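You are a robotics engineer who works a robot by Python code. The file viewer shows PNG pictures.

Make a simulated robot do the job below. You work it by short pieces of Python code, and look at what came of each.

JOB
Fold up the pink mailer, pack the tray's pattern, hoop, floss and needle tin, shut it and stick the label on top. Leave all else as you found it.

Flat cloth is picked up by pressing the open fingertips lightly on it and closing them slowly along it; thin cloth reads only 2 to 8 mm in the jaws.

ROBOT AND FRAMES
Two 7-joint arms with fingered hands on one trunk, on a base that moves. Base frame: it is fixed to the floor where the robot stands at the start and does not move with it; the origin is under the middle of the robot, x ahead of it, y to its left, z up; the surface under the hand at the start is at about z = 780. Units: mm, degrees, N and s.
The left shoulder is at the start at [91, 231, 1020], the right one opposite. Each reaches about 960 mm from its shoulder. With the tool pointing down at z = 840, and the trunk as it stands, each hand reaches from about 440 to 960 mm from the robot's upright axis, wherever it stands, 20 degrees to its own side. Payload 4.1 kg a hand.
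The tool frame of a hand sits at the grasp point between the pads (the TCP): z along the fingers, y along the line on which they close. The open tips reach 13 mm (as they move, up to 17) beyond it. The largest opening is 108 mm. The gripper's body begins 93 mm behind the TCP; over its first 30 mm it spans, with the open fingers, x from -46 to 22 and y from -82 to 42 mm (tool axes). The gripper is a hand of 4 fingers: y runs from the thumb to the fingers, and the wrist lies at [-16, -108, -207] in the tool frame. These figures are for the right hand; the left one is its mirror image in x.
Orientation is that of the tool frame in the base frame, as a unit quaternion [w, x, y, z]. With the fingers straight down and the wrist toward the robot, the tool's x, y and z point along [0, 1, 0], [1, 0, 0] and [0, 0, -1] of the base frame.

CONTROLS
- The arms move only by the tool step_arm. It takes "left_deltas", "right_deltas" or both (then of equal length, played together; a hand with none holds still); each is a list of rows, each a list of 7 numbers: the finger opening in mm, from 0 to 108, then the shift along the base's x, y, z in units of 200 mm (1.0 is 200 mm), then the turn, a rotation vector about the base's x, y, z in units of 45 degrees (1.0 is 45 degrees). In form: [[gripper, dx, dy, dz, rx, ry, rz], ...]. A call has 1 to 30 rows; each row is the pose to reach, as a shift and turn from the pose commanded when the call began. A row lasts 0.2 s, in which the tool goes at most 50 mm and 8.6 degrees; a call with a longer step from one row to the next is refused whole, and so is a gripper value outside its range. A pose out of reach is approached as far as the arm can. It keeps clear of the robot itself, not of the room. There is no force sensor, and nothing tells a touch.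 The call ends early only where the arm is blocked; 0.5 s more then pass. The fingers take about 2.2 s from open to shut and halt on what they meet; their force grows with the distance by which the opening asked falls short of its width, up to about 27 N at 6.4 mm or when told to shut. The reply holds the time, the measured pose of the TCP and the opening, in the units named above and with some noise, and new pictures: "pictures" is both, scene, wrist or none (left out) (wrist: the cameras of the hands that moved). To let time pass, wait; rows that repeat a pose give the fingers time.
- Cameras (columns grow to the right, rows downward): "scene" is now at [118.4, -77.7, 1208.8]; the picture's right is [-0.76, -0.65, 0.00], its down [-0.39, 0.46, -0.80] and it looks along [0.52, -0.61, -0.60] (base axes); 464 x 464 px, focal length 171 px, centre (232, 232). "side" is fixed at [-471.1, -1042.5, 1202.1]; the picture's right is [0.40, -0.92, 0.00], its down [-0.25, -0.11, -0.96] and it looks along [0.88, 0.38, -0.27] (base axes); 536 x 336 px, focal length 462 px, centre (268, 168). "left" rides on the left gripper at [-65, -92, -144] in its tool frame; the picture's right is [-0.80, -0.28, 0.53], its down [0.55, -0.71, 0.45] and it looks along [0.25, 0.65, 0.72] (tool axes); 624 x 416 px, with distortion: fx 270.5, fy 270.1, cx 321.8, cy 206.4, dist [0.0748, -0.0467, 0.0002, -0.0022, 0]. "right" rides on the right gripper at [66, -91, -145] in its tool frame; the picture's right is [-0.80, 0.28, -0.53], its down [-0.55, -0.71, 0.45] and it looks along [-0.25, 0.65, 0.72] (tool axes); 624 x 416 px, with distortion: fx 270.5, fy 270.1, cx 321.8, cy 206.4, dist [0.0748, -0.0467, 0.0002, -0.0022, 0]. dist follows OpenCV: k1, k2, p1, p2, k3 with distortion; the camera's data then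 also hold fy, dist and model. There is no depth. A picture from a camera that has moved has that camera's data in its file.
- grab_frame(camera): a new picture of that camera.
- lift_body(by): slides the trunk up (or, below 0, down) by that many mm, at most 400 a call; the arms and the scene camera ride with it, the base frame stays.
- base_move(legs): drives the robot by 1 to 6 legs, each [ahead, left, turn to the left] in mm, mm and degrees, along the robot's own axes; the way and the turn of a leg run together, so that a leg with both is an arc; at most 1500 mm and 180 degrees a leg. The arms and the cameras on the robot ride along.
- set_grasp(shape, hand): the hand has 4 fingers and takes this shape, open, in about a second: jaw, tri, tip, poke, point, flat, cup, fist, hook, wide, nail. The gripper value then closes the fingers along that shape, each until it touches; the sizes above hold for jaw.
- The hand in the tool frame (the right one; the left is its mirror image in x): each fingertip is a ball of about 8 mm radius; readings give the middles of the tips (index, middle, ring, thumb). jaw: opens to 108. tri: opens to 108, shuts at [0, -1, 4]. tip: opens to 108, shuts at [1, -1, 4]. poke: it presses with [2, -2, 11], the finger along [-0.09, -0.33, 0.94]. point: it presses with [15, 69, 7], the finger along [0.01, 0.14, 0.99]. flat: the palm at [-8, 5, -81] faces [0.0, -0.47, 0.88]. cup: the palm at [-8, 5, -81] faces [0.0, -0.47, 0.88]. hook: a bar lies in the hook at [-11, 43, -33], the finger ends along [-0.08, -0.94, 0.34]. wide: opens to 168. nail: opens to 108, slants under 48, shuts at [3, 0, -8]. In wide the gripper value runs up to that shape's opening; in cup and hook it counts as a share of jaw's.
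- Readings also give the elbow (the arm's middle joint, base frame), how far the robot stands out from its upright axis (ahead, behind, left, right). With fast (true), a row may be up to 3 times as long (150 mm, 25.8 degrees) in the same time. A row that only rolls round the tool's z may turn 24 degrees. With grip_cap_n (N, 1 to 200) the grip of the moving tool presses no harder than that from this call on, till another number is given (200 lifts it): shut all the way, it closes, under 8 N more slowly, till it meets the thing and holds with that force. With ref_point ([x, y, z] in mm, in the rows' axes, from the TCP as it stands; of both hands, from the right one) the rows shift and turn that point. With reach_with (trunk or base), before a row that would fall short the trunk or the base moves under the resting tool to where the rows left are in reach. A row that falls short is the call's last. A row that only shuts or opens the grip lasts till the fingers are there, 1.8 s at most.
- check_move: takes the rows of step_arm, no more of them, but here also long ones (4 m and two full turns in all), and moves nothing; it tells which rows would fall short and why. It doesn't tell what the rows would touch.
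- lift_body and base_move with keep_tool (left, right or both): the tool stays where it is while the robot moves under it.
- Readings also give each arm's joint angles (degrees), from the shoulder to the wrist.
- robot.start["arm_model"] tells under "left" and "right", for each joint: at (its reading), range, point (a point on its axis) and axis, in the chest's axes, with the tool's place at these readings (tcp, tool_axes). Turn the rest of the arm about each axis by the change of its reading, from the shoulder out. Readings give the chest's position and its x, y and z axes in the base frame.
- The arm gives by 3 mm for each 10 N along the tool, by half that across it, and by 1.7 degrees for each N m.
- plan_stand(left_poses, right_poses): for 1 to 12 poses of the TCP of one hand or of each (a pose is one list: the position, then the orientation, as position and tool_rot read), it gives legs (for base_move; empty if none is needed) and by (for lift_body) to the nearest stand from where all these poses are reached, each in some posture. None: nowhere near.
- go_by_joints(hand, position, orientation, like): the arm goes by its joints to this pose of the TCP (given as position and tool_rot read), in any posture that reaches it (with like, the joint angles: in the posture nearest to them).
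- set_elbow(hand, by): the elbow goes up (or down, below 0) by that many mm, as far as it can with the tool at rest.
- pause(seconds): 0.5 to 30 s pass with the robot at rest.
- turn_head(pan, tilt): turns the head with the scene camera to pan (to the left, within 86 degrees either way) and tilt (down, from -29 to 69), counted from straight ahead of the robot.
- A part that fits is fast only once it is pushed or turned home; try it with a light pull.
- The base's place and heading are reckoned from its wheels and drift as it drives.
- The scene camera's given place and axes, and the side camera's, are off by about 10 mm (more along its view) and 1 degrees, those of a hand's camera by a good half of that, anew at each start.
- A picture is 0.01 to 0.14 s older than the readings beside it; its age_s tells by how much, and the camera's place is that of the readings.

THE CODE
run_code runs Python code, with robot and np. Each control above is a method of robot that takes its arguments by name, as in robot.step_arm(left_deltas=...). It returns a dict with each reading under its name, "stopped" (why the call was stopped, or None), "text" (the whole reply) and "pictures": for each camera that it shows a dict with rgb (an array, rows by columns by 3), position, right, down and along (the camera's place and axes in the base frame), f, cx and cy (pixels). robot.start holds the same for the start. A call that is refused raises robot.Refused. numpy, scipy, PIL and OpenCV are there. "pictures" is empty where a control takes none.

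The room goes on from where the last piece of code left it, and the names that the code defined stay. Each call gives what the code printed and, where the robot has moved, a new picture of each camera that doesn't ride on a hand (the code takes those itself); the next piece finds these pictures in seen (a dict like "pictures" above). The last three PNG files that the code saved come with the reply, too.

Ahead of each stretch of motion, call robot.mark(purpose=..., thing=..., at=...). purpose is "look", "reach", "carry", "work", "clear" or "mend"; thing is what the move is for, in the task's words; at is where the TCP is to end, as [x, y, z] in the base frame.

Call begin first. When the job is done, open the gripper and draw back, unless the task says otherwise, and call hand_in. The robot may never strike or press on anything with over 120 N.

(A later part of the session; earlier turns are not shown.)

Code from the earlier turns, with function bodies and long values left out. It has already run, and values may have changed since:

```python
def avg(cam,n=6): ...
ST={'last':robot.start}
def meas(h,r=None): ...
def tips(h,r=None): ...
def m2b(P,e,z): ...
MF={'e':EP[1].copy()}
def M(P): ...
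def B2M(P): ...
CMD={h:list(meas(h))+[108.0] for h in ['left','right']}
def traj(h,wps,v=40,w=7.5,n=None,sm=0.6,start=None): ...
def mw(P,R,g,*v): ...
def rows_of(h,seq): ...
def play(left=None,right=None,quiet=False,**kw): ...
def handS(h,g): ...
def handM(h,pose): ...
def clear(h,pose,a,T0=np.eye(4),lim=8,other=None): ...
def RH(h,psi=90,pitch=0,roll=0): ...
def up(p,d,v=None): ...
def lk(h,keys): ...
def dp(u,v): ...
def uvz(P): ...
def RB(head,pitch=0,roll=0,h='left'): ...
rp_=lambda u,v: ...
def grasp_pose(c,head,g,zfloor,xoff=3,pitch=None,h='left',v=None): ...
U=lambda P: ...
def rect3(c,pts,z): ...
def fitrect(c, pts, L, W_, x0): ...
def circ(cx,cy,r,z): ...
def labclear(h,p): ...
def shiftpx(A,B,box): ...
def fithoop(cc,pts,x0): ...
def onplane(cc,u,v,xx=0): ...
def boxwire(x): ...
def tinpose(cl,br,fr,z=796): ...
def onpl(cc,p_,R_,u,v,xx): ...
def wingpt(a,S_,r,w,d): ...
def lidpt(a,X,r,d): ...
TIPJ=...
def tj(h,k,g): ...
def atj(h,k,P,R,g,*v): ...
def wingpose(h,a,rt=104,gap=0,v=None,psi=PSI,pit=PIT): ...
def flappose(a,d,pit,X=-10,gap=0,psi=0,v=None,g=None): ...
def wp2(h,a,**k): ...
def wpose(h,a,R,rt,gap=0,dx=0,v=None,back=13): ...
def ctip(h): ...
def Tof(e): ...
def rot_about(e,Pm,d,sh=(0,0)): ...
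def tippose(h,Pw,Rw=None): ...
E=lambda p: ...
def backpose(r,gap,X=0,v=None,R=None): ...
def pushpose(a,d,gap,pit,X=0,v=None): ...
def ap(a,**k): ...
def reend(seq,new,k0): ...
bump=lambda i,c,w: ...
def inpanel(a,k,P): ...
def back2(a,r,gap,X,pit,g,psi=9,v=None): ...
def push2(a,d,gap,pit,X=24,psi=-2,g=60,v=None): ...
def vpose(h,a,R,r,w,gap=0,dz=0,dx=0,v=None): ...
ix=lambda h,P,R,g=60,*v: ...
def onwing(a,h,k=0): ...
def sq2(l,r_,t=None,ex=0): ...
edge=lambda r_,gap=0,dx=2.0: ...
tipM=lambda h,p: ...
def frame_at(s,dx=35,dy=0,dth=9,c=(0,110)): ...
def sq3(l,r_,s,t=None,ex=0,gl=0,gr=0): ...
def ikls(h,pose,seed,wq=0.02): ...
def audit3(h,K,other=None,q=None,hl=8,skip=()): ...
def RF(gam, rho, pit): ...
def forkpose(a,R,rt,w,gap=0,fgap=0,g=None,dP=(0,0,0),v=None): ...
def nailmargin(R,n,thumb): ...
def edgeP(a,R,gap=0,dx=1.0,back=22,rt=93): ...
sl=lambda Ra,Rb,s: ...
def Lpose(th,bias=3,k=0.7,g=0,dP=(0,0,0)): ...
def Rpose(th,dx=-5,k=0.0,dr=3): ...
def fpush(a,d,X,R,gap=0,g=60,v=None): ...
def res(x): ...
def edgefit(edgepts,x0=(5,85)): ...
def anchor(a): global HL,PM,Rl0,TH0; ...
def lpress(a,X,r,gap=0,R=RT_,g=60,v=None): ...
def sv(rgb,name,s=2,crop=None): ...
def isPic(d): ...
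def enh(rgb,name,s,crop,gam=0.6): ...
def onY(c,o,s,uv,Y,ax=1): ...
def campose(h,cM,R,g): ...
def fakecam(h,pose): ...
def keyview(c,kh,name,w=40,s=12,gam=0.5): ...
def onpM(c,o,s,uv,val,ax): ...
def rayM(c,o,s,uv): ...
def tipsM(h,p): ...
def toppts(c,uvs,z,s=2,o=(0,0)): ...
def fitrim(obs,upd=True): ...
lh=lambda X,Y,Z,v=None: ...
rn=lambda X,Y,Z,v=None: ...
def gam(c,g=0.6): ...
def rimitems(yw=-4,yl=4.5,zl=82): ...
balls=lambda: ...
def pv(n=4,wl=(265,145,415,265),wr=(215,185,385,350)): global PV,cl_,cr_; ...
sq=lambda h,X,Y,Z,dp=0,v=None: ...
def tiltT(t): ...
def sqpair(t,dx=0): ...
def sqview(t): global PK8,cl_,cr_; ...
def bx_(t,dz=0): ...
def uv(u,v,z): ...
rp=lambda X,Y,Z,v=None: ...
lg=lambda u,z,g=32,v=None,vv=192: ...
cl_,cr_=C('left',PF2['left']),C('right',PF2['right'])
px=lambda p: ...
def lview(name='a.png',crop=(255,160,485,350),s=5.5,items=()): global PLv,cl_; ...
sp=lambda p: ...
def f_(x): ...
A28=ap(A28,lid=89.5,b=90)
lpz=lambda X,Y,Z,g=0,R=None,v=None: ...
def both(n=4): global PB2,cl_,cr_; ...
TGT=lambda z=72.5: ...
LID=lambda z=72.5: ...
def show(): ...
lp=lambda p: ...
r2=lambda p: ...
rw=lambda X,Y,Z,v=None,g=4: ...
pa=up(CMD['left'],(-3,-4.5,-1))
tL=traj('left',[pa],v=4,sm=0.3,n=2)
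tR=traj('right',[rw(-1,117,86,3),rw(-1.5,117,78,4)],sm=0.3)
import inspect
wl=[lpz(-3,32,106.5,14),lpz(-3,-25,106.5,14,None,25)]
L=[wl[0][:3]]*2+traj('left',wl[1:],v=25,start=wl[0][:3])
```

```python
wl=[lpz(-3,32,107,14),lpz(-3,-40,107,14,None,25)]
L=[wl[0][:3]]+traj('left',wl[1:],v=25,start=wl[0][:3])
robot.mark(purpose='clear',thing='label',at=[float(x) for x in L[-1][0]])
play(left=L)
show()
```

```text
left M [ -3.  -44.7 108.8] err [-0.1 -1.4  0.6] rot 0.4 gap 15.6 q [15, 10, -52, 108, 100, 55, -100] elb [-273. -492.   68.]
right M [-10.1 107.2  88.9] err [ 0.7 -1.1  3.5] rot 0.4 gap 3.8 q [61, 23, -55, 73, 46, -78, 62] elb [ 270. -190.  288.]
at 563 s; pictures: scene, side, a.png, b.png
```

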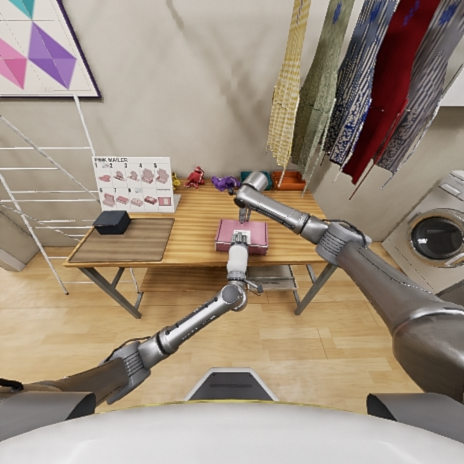

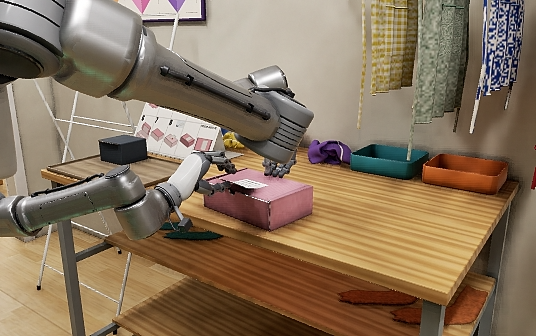

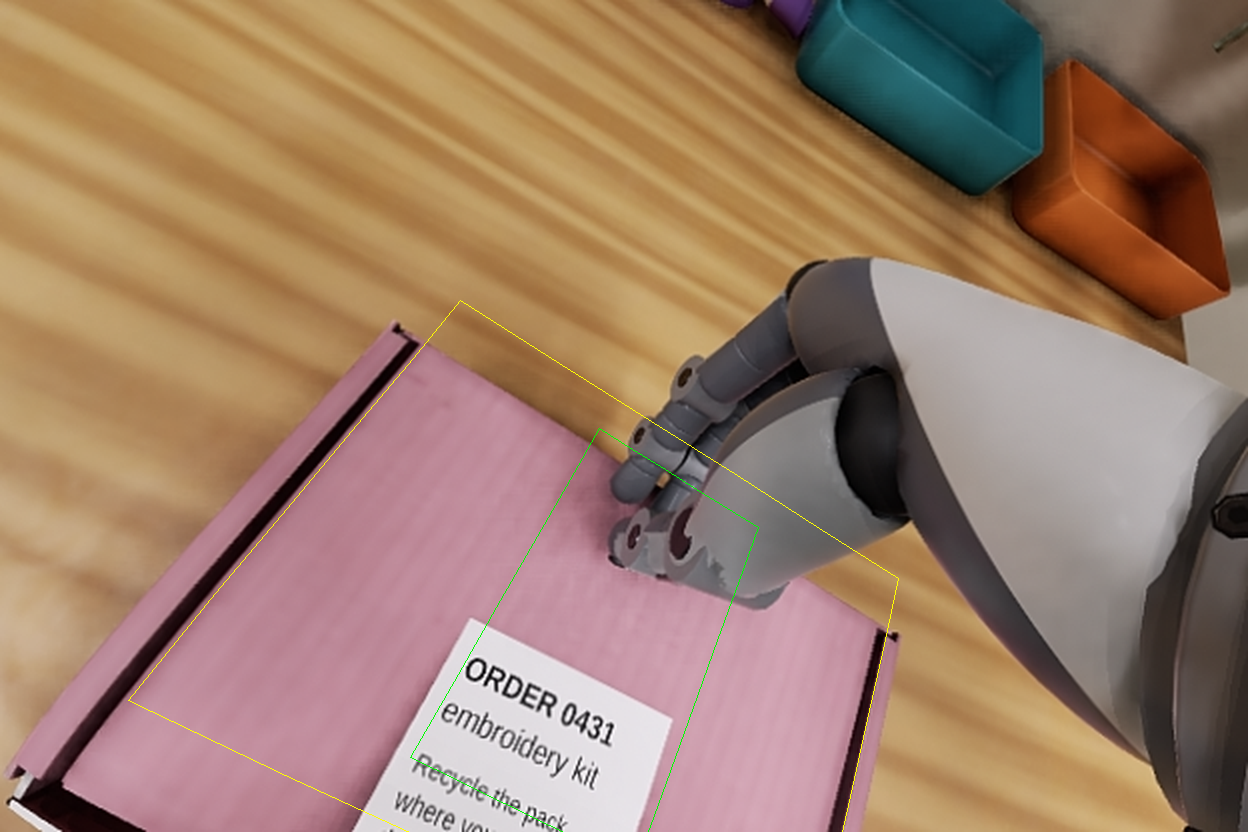

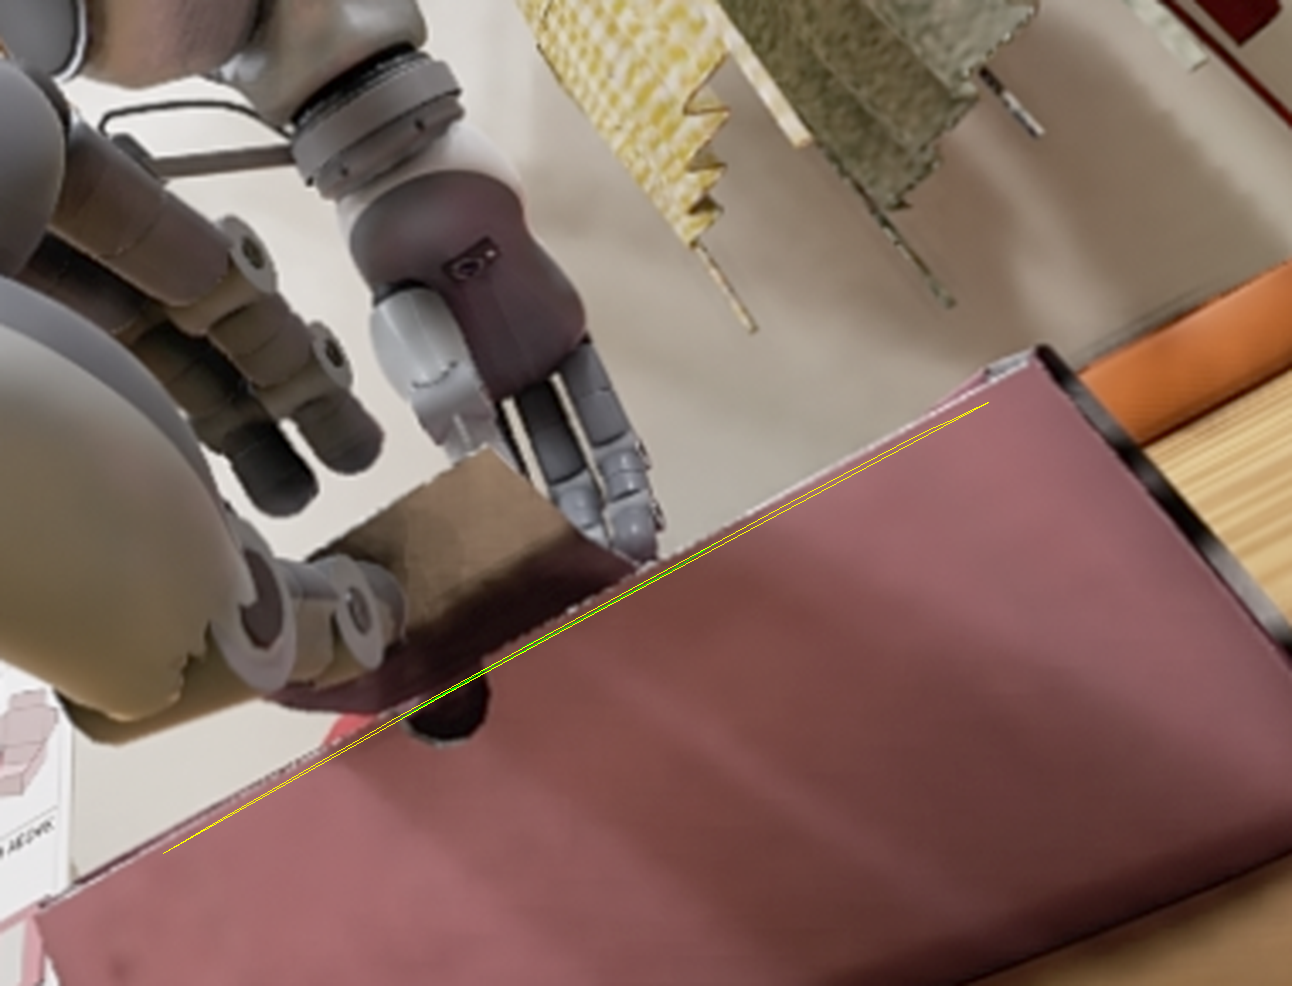

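```python
both(8)
from PIL import Image
def crop(rgb,box,s,name,g=1.0):
    a=np.clip(np.array(rgb,float),0,255); a=(255*(a/255)**g).astype(np.uint8)
    im=Image.fromarray(a).crop(box); im=im.resize((int(im.width*s),int(im.height*s)),Image.BICUBIC); im.save(name)
crop(PB2['left']['rgb'],(260,200,440,350),7,'a.png',0.7)
sd=avg('side',8); crop(sd['rgb'],(170,130,330,240),8,'b.png',0.8)
sc=avg('scene',8); crop(sc['rgb'],(200,195,290,285),11,'c.png',0.9)
print(ST['last']['text'])
```

```text
time_s: 562.4
left_position: [421.3, -557.1, 889.2]
left_tool_rot: [0.46, 0.656, 0.492, 0.341]
left_finger_gap: 15.6
left_shape: jaw
left_fingertips: [[-7.8, 14.5, 4.2], [10.4, 15.2, 5.3], [28.0, 15.2, 0.1], [1.5, -19.4, 4.1]]
left_joint angles: [14.8, 10.0, -52.0, 108.2, 99.6, 55.4, -99.8]
left_elbow: [91.1, -151.9, 848.2]
right_position: [566.7, -601.6, 869.3]
right_tool_rot: [-0.138, 0.804, 0.578, -0.032]
right_finger_gap: 3.8
right_shape: jaw
right_fingertips: [[7.9, 9.1, 4.6], [-10.7, 9.2, 3.9], [-27.5, 9.4, 0.4], [0.8, -10.2, 3.5]]
right_joint angles: [61.4, 22.8, -54.6, 73.0, 45.8, -78.1, 61.6]
right_elbow: [192.9, -765.2, 1068.2]
left joints allow a turn about the tool's z of: [80.0, -40.0]
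trunk travel left (down, up): [-719.0, 221.0]
robot x, y, heading: [-157.6, -374.4, -13.9]
stands out: [827.0, 289.0, 349.0, 378.0]
chest position: [-155.8, -373.6, 1213.8]
chest axes: [[0.9711, -0.2388, -0.003], [0.2388, 0.9711, 0.0002], [0.0028, -0.0009, 1.0]]
head pan, tilt: [0.0, 44.9]
at 563 s; pictures: a.png, b.png, c.png
```

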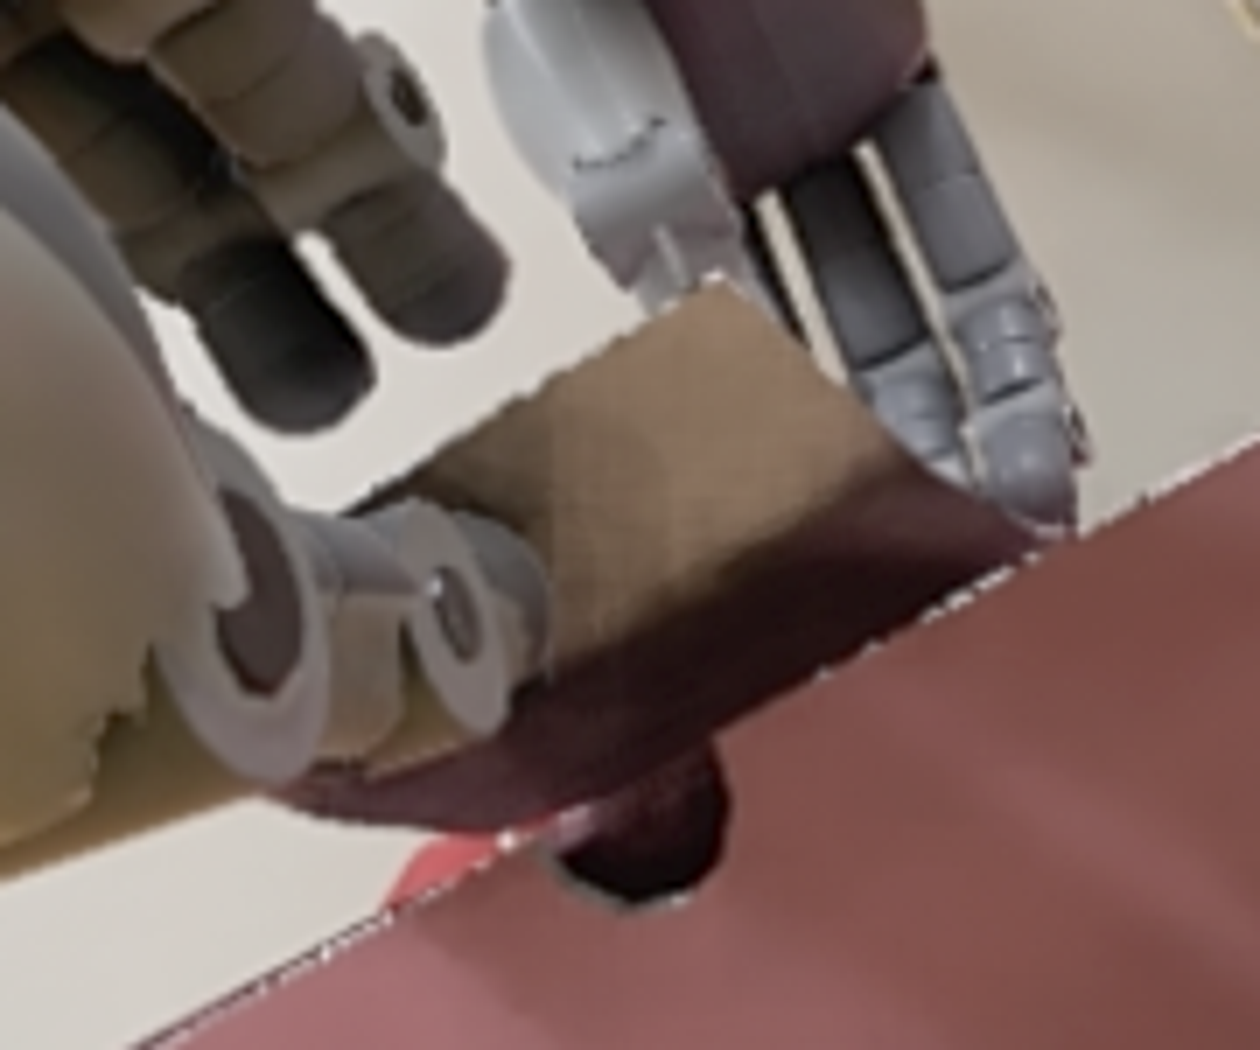

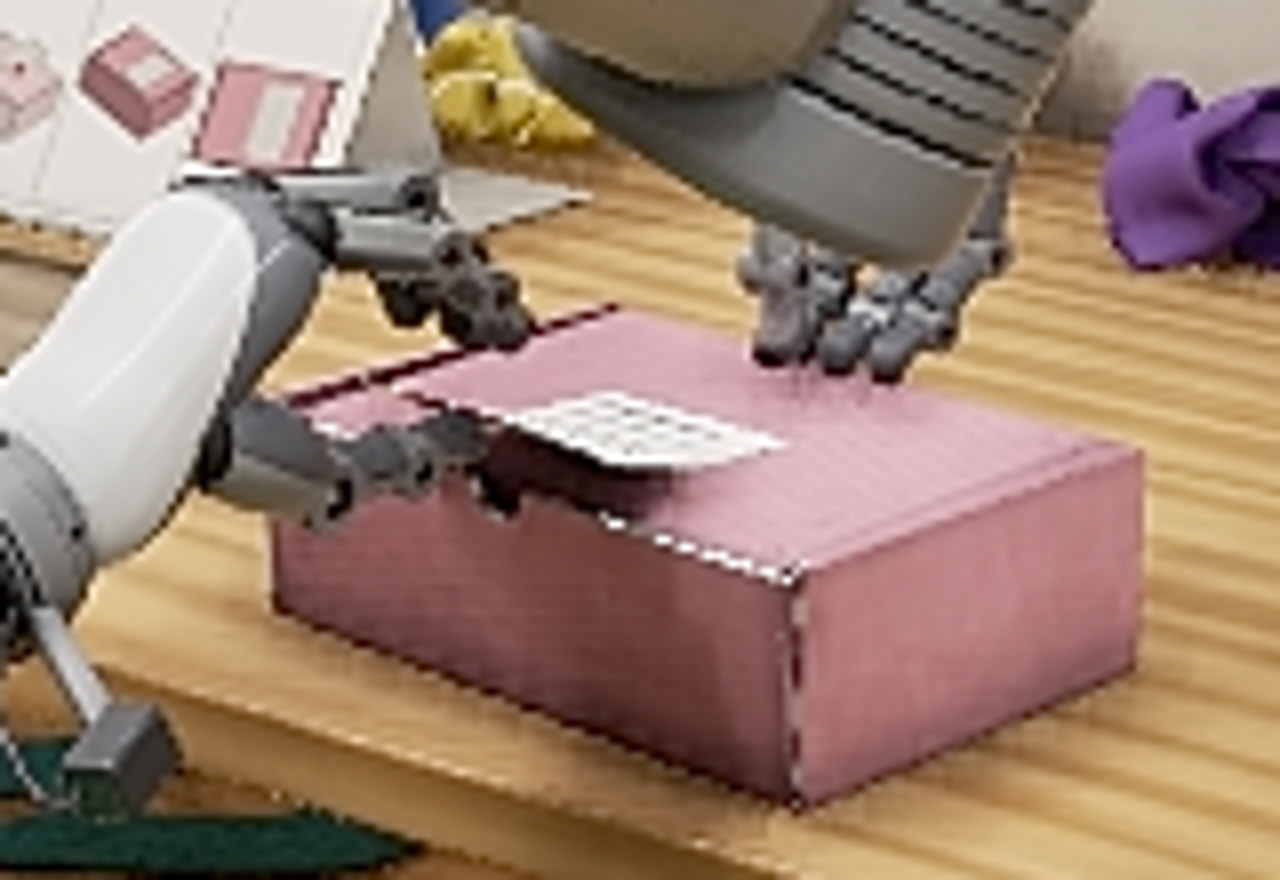

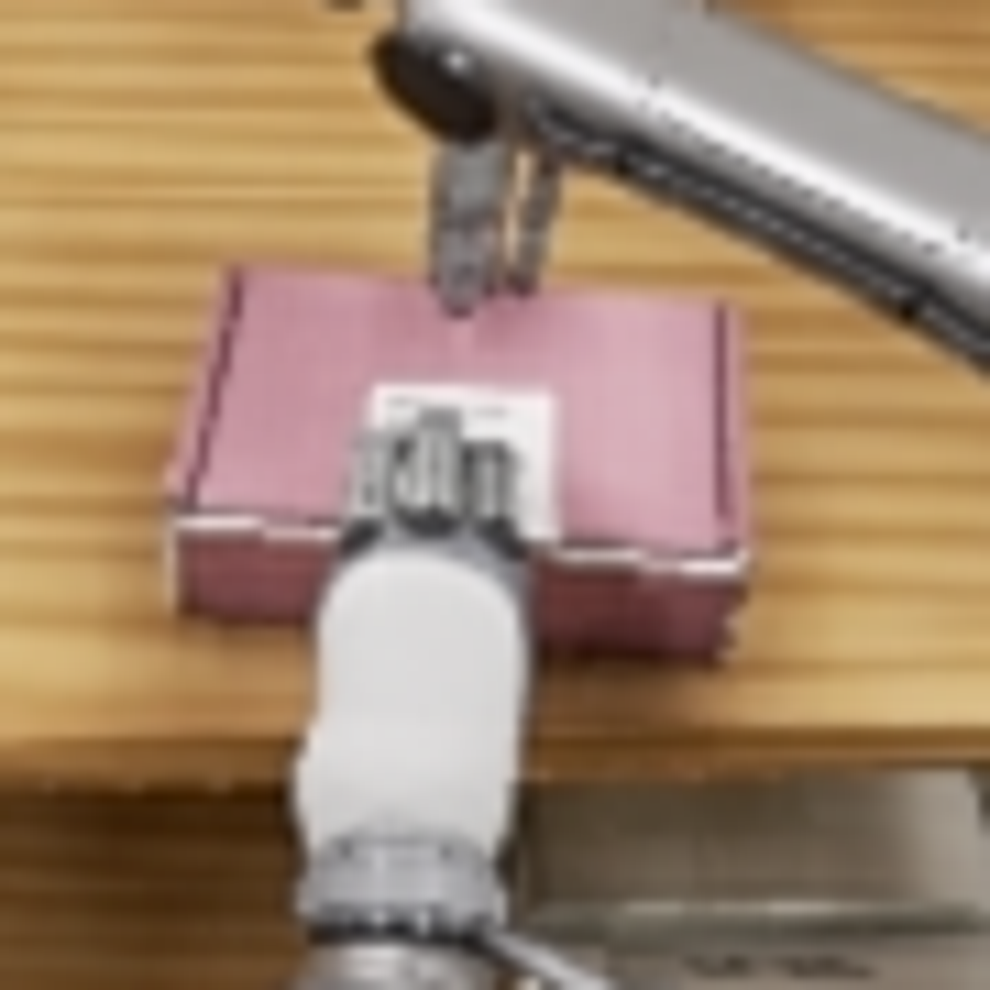

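```python
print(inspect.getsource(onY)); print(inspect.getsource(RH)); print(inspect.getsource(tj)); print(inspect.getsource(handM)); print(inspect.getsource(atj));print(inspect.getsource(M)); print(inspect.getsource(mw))
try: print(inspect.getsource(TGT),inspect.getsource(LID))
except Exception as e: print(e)
for nm,a,b in [('BL',(430,283),(393,322)),('BR',(908,579),(897,636)),('FL',(69,702),(7,775)),('labFL',(584,434),(470,618)),('labFR',(745,530),(672,718))]:
    print(nm,onY(cr_,(0,0),2,a,73,2),onY(cr_,(0,0),2,b,73,2))
print(MF)
```

```text
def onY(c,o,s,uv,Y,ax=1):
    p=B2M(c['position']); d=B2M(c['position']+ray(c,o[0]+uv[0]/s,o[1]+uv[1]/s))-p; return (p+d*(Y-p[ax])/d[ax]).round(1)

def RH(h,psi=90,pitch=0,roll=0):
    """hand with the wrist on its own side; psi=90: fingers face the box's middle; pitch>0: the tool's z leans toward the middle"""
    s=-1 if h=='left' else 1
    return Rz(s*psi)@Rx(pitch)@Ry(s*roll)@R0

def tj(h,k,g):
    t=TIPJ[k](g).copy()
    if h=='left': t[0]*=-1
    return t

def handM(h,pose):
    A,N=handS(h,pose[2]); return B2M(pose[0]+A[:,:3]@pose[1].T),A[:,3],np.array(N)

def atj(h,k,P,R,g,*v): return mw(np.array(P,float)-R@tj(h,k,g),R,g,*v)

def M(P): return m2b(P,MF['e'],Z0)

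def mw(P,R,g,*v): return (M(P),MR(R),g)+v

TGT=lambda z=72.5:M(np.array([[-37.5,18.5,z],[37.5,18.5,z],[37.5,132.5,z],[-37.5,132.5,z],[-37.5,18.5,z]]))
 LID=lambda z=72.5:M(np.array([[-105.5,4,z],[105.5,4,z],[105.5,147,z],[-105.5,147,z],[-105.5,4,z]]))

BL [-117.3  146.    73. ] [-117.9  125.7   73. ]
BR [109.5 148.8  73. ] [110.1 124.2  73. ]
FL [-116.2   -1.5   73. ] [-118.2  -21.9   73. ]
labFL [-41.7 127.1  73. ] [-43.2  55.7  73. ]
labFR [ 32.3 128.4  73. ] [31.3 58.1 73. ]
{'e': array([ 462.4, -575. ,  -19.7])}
at 563 s; pictures: none, as the robot has not moved
```

```python
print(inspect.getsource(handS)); 
import re
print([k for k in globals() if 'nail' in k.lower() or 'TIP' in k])
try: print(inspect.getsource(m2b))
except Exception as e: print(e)
for g in (0,4,20,40,60,108): print(g,{k:TIPJ[k](g).round(1).tolist() for k in TIPJ})
crop(PB2['right']['rgb'],(290,160,410,310),7,'a.png',0.7)
```

```text
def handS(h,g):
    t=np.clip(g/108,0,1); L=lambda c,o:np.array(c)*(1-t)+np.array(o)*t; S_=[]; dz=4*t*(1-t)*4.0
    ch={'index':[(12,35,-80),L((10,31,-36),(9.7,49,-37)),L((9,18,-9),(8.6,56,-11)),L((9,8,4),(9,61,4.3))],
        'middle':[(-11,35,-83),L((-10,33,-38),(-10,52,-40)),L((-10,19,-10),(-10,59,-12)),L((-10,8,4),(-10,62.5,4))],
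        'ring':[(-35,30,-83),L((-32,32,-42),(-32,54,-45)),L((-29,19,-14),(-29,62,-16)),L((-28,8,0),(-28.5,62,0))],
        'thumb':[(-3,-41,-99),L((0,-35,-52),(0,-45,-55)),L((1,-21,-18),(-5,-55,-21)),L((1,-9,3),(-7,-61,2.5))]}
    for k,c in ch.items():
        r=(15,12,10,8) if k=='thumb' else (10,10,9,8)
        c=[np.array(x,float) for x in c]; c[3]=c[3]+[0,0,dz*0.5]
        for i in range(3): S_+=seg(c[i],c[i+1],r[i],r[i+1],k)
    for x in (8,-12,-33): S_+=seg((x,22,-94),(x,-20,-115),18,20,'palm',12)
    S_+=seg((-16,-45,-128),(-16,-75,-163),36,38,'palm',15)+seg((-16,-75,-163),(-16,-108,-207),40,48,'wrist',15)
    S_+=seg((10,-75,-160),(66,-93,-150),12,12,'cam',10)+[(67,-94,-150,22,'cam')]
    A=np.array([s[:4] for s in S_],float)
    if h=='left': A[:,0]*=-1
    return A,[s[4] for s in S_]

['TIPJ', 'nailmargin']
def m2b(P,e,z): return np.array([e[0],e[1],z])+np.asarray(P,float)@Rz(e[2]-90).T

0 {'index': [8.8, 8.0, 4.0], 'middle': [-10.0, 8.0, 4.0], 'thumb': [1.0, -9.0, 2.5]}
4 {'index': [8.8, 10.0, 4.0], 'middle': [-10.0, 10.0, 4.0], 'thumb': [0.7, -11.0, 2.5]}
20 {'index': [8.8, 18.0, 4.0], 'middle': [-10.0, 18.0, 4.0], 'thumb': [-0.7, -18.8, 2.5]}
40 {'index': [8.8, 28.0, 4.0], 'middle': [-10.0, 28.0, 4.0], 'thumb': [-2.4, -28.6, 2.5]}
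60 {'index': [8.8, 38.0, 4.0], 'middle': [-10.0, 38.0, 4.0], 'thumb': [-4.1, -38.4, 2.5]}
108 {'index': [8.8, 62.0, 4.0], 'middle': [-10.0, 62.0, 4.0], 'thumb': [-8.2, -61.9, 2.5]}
at 563 s; pictures: a.png
```

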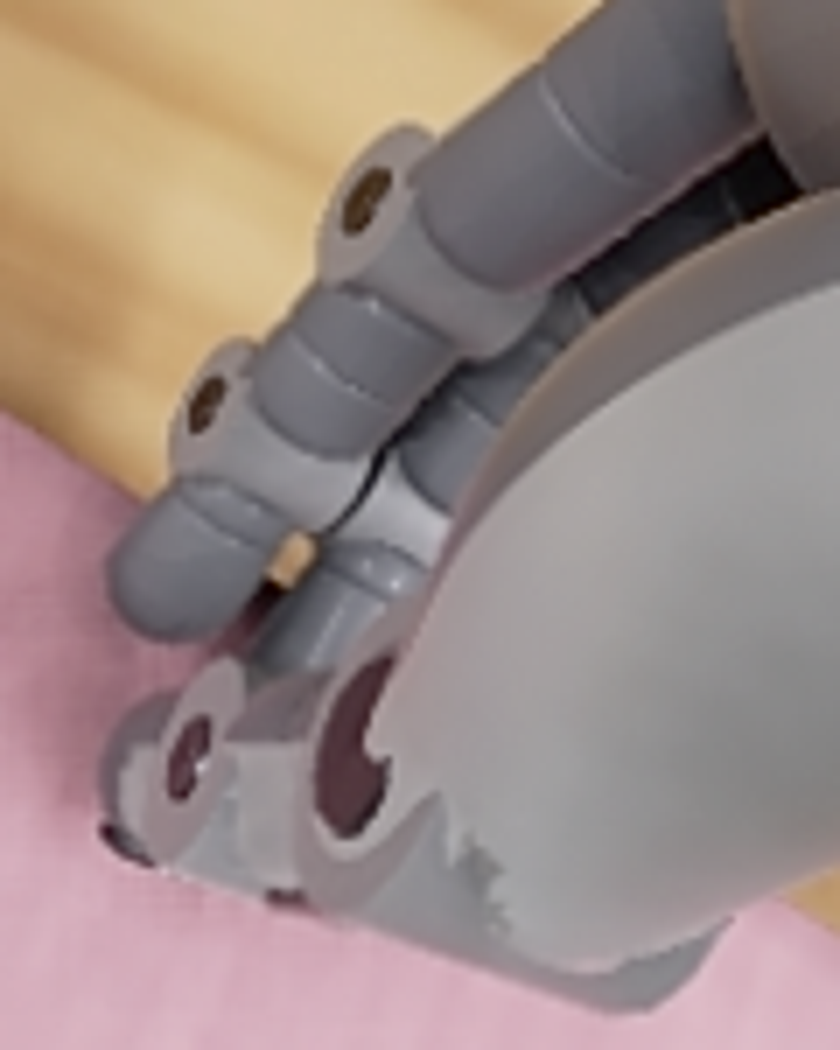

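```python
e_old=MF['e'].copy()
o=M([0,-22.4,0]); MF['e']=np.array([o[0],o[1],e_old[2]+0.2])
print(MF, B2M(CMD['left'][0]), tipsM('right',tuple(meas('right'))+(4,)))
L=traj('left',[up(CMD['left'],(0.5,18,0),10)],v=10)
print(len(L))
robot.mark(purpose='mend',thing='label',at=[float(x) for x in L[-1][0]])
play(left=L)
show()
```

```text
{'e': array([ 441.3, -567.4,  -19.5])} [ -2.9 -20.9 108.2] {'index': array([-19.1, 138.3,  83.4]), 'middle': array([ -0.4, 138.3,  81.4]), 'thumb': array([-10.2, 118.4,  89.4])}
3
left M [ -1.8  -2.5 109.2] err [0.6 0.4 1. ] rot 0.4 gap 16.8 q [17, 9, -51, 105, 100, 55, -99] elb [-271. -456.   77.]
right M [ -7.7 130.   87.9] err [ 2.5 -0.7  2.5] rot 0.3 gap 3.6 q [61, 23, -55, 73, 46, -78, 62] elb [ 269. -168.  288.]
at 564 s; pictures: scene, side, a.png, b.png
```

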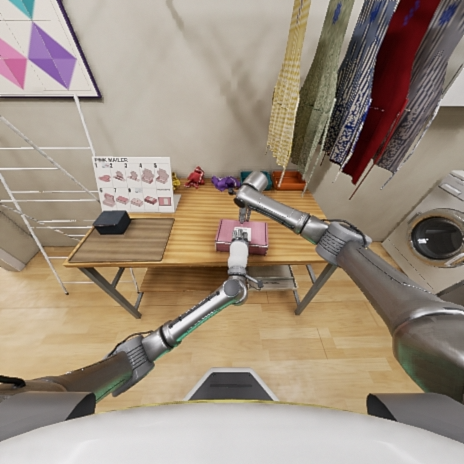

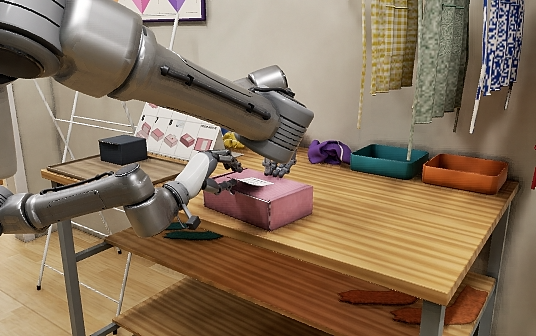

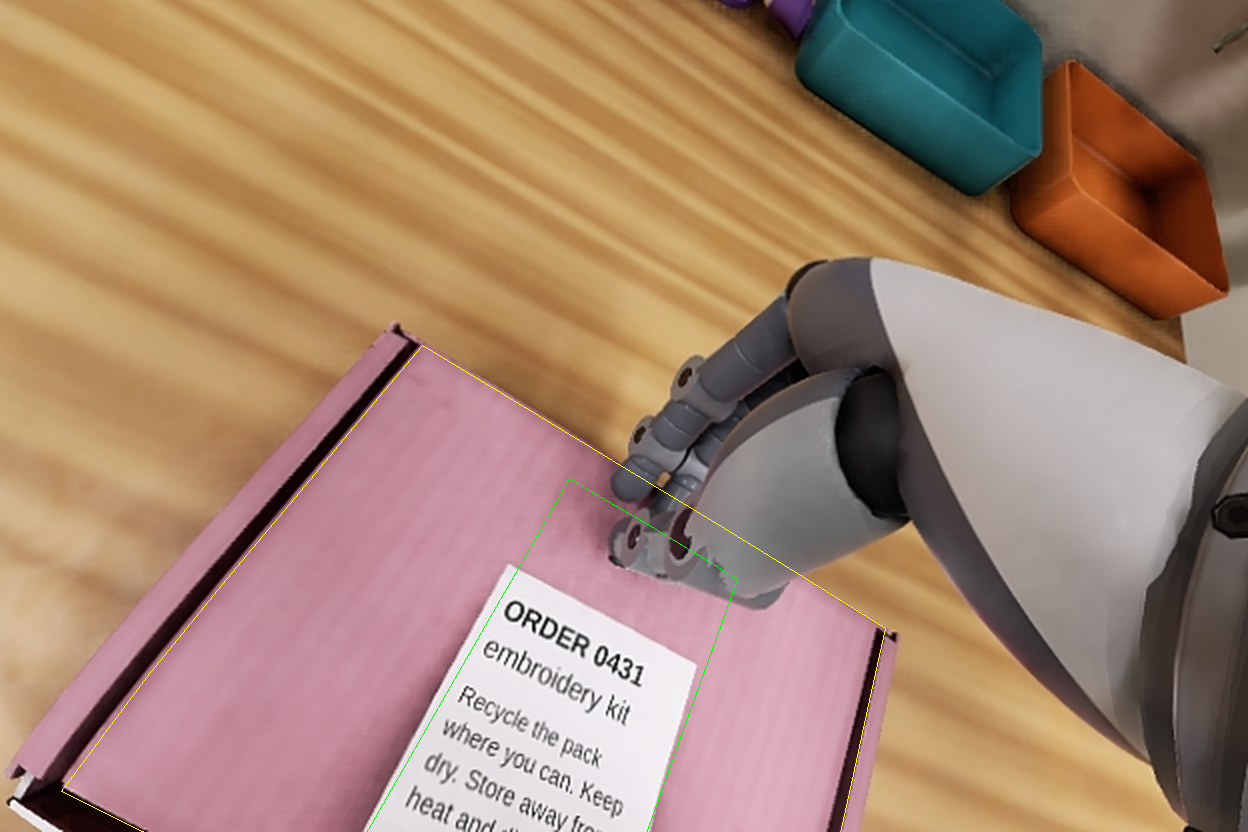

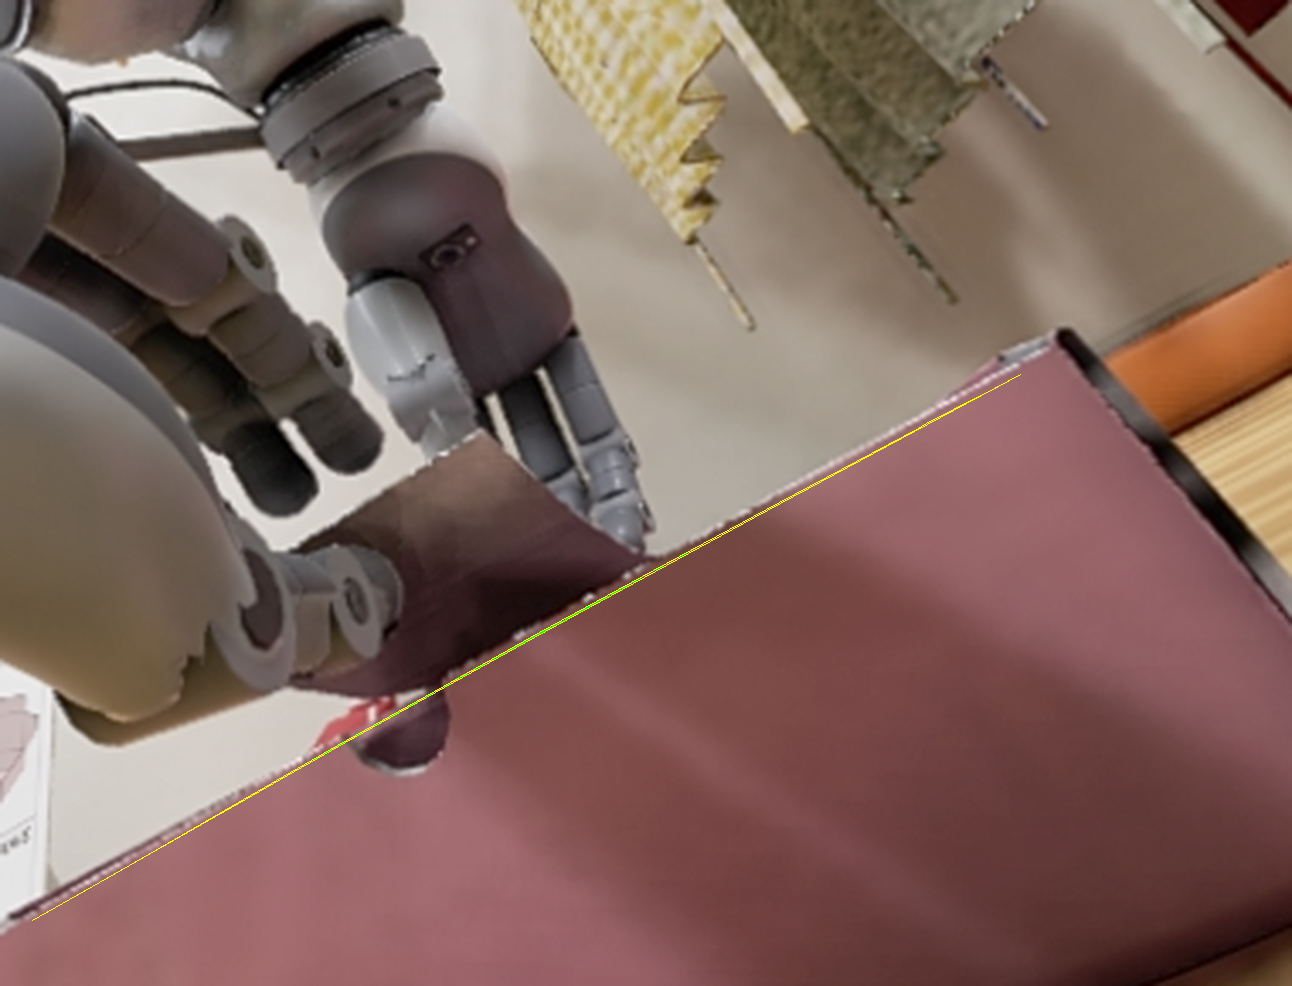

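```python
print(ST['last']['left_fingertips'],ST['last']['right_fingertips'])
for nm,b in [('labFL',(508,564)),('labFR',(696,665)),('BL',(393,322)),('BR',(897,636))]: print(nm,onY(cr_,(0,0),2,b,72.5,2))
both(10)
crop(PB2['left']['rgb'],(280,215,430,345),8,'a.png',0.6)
sd=avg('side',10); crop(sd['rgb'],(195,150,295,210),12,'b.png',0.7)
p,Rm_=meas('left'); print([B2M(p+Rm_@np.array(t)).round(1) for t in ST['last']['left_fingertips']])
for X in (32,34,36): print(X,[onY(cl_,(220,110),3.4,b,X,0) for b in [(477,432),(560,500),(600,530),(640,552),(670,556)]])
```

```text
[[-7.8, 14.5, 4.2], [10.4, 15.2, 5.3], [28.0, 15.2, 0.1], [0.5, -16.9, 3.4]] [[8.8, 9.8, 5.4], [-10.7, 9.2, 3.9], [-27.5, 9.4, 0.4], [0.8, -10.2, 3.5]]
labFL [-41.2  97.2  72.5]
labFR [33.6 98.4 72.5]
BL [-117.8  148.9   72.5]
BR [111.6 146.7  72.5]
[array([  5.5,   6.8, 121.4]), array([-12.8,   7.1, 121.6]), array([-30.1,   1.3, 123.3]), array([-2. , -5.1, 92.2])]
32 [array([ 32. ,  -0.3, 107.1]), array([32. , 30.6, 92.7]), array([32. , 50.2, 85. ]), array([32. , 78.9, 77.7]), array([ 32. , 117.3,  73.8])]
34 [array([ 34. ,  -8.2, 105.5]), array([34. , 21.2, 91.8]), array([34. , 39.8, 84.4]), array([34. , 67.1, 77.5]), array([ 34. , 103.6,  73.8])]
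36 [array([ 36. , -16.2, 103.8]), array([36. , 11.7, 90.8]), array([36. , 29.4, 83.8]), array([36. , 55.3, 77.2]), array([36. , 89.9, 73.7])]
at 564 s; pictures: a.png, b.png
```

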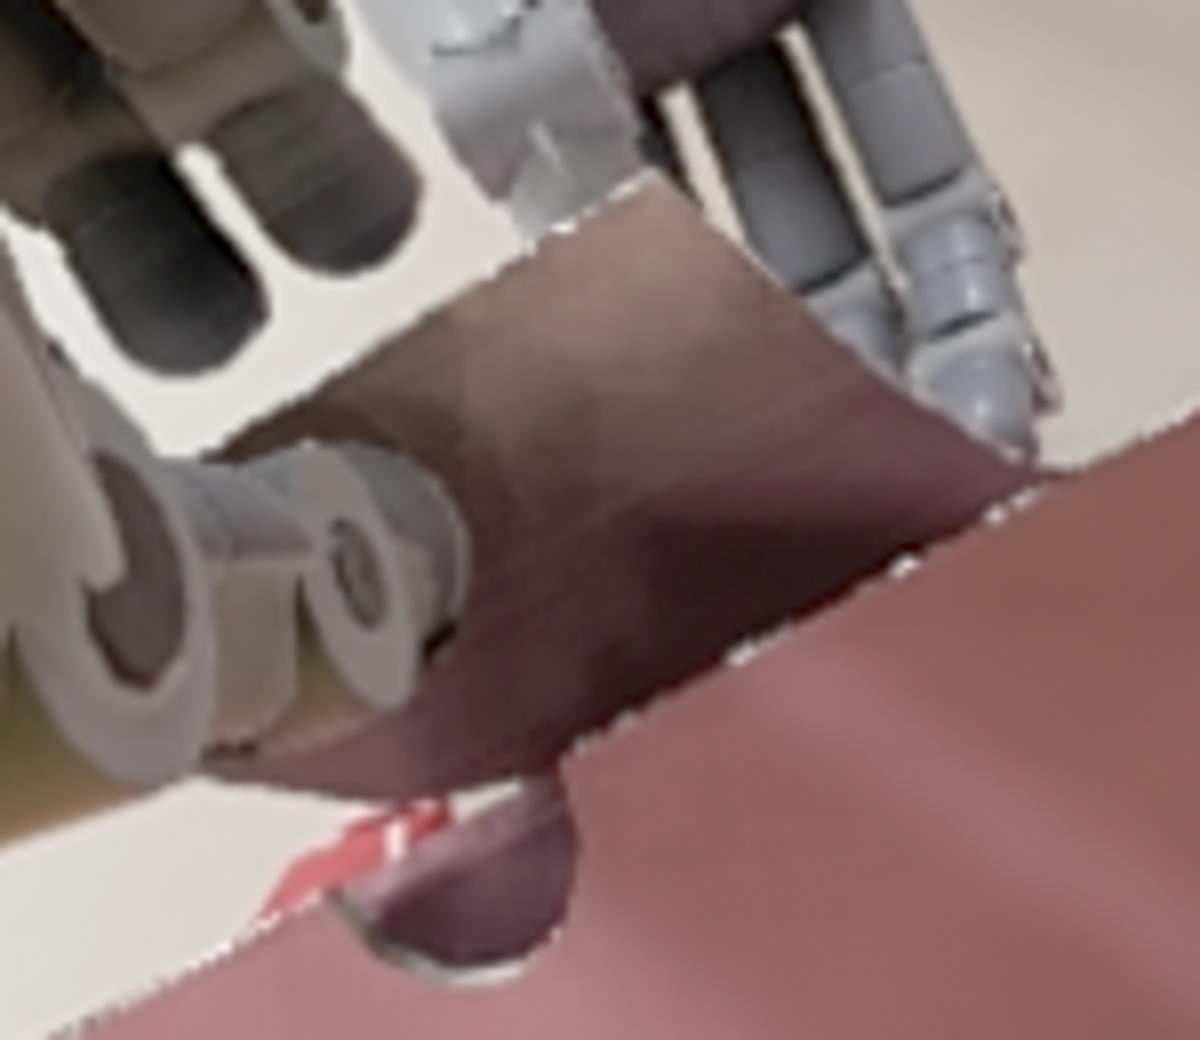

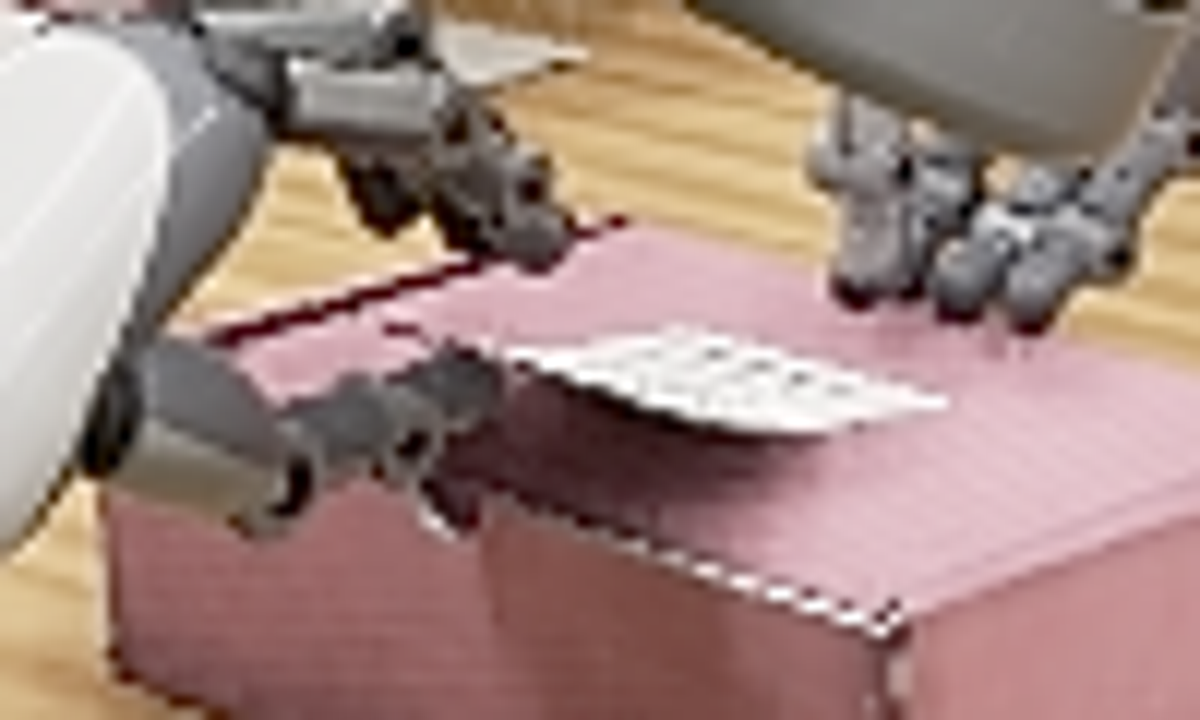

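```python
pL=up(CMD['left'],(0.3,34,-3))
print(B2M(pL[0]),tipsM('left',pL),clear('left',pL,A28,lim=14))
for Y in (100,95,90,85,80):
    p=rw(-3,Y,75); print(Y,tipsM('right',p),{k:v for k,v in clear('right',p,A28,lim=25,other=pL).items() if k.startswith('OTHER')})
audit3('right',[(rw(-3,130,90),A28),(rw(-3,92,88),A28),(rw(-3,92,76),A28),(rw(-3,28,76),A28)],skip=('lid','flap','f/','b/'))
```

```text
[ -2.1  31.1 105.2] {'index': array([  6.3,  40.4, 117.9]), 'middle': array([-12.5,  39.5, 117.9]), 'thumb': array([-2.1, 28. , 89.4])} {'f/thumb': 5.7, 'lid/thumb': 3.8, 'flap/thumb': 3.9}
100 {'index': array([-21.7,  99.9,  76.9]), 'middle': array([ -3., 100.,  75.]), 'thumb': array([-12.8,  80.1,  82.9])} {'OTHER/thumb': -0.9}
95 {'index': array([-21.7,  94.9,  76.9]), 'middle': array([-3., 95., 75.]), 'thumb': array([-12.8,  75.1,  82.9])} {'OTHER/thumb': -5.8}
90 {'index': array([-21.7,  89.9,  76.9]), 'middle': array([-3., 90., 75.]), 'thumb': array([-12.8,  70.1,  82.9])} {'OTHER/thumb': -10.7}
85 {'index': array([-21.7,  84.9,  76.9]), 'middle': array([-3., 85., 75.]), 'thumb': array([-12.8,  65.1,  82.9])} {'OTHER/thumb': -15.6}
80 {'index': array([-21.7,  79.9,  76.9]), 'middle': array([-3., 80., 75.]), 'thumb': array([-12.8,  60.1,  82.9])} {'OTHER/index': 24.6, 'OTHER/middle': 21.6, 'OTHER/palm': 24.1, 'OTHER/ring': 25.0, 'OTHER/thumb': -20.3}
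[-12. 121.  97.] 4 [61, 23, -54, 75, 46, -79, 62]  {} {}
[-12.  83.  95.] 4 [58, 25, -54, 85, 44, -83, 67]  {} {}
[-12.  83.  83.] 4 [57, 25, -55, 84, 43, -82, 67]  {} {}
[-12.  19.  83.] 4 [52, 28, -55, 98, 40, -89, 74]  {} {}
at 564 s; pictures: none, as the robot has not moved
```

```python
pL=up(CMD['left'],(0.3,34,-2),12)
L=traj('left',[pL],v=12)
Rr_=traj('right',[rw(-2,137,89,10),rw(-3,103,90,14)],v=14,n=len(L)+1)
print(len(L),len(Rr_))
robot.mark(purpose='mend',thing='label',at=[float(x) for x in L[-1][0]])
play(left=L,right=Rr_)
show()
print(ST['last']['left_fingertips'])
```

```text
4 5
left M [ -2.5  31.9 107.2] err [-0.4  0.8  1. ] rot 0.4 gap 16.7 q [20, 8, -49, 100, 101, 53, -96] elb [-264. -432.   83.]
right M [-10.7  93.6  96.1] err [ 1.6 -0.7 -1.3] rot 0.4 gap 4.3 q [59, 26, -55, 84, 44, -83, 67] elb [ 291. -176.  281.]
[[-7.8, 14.5, 4.2], [10.4, 15.2, 5.3], [28.0, 15.2, 0.1], [0.5, -16.9, 3.4]]
at 565 s; pictures: scene, side, a.png, b.png
```

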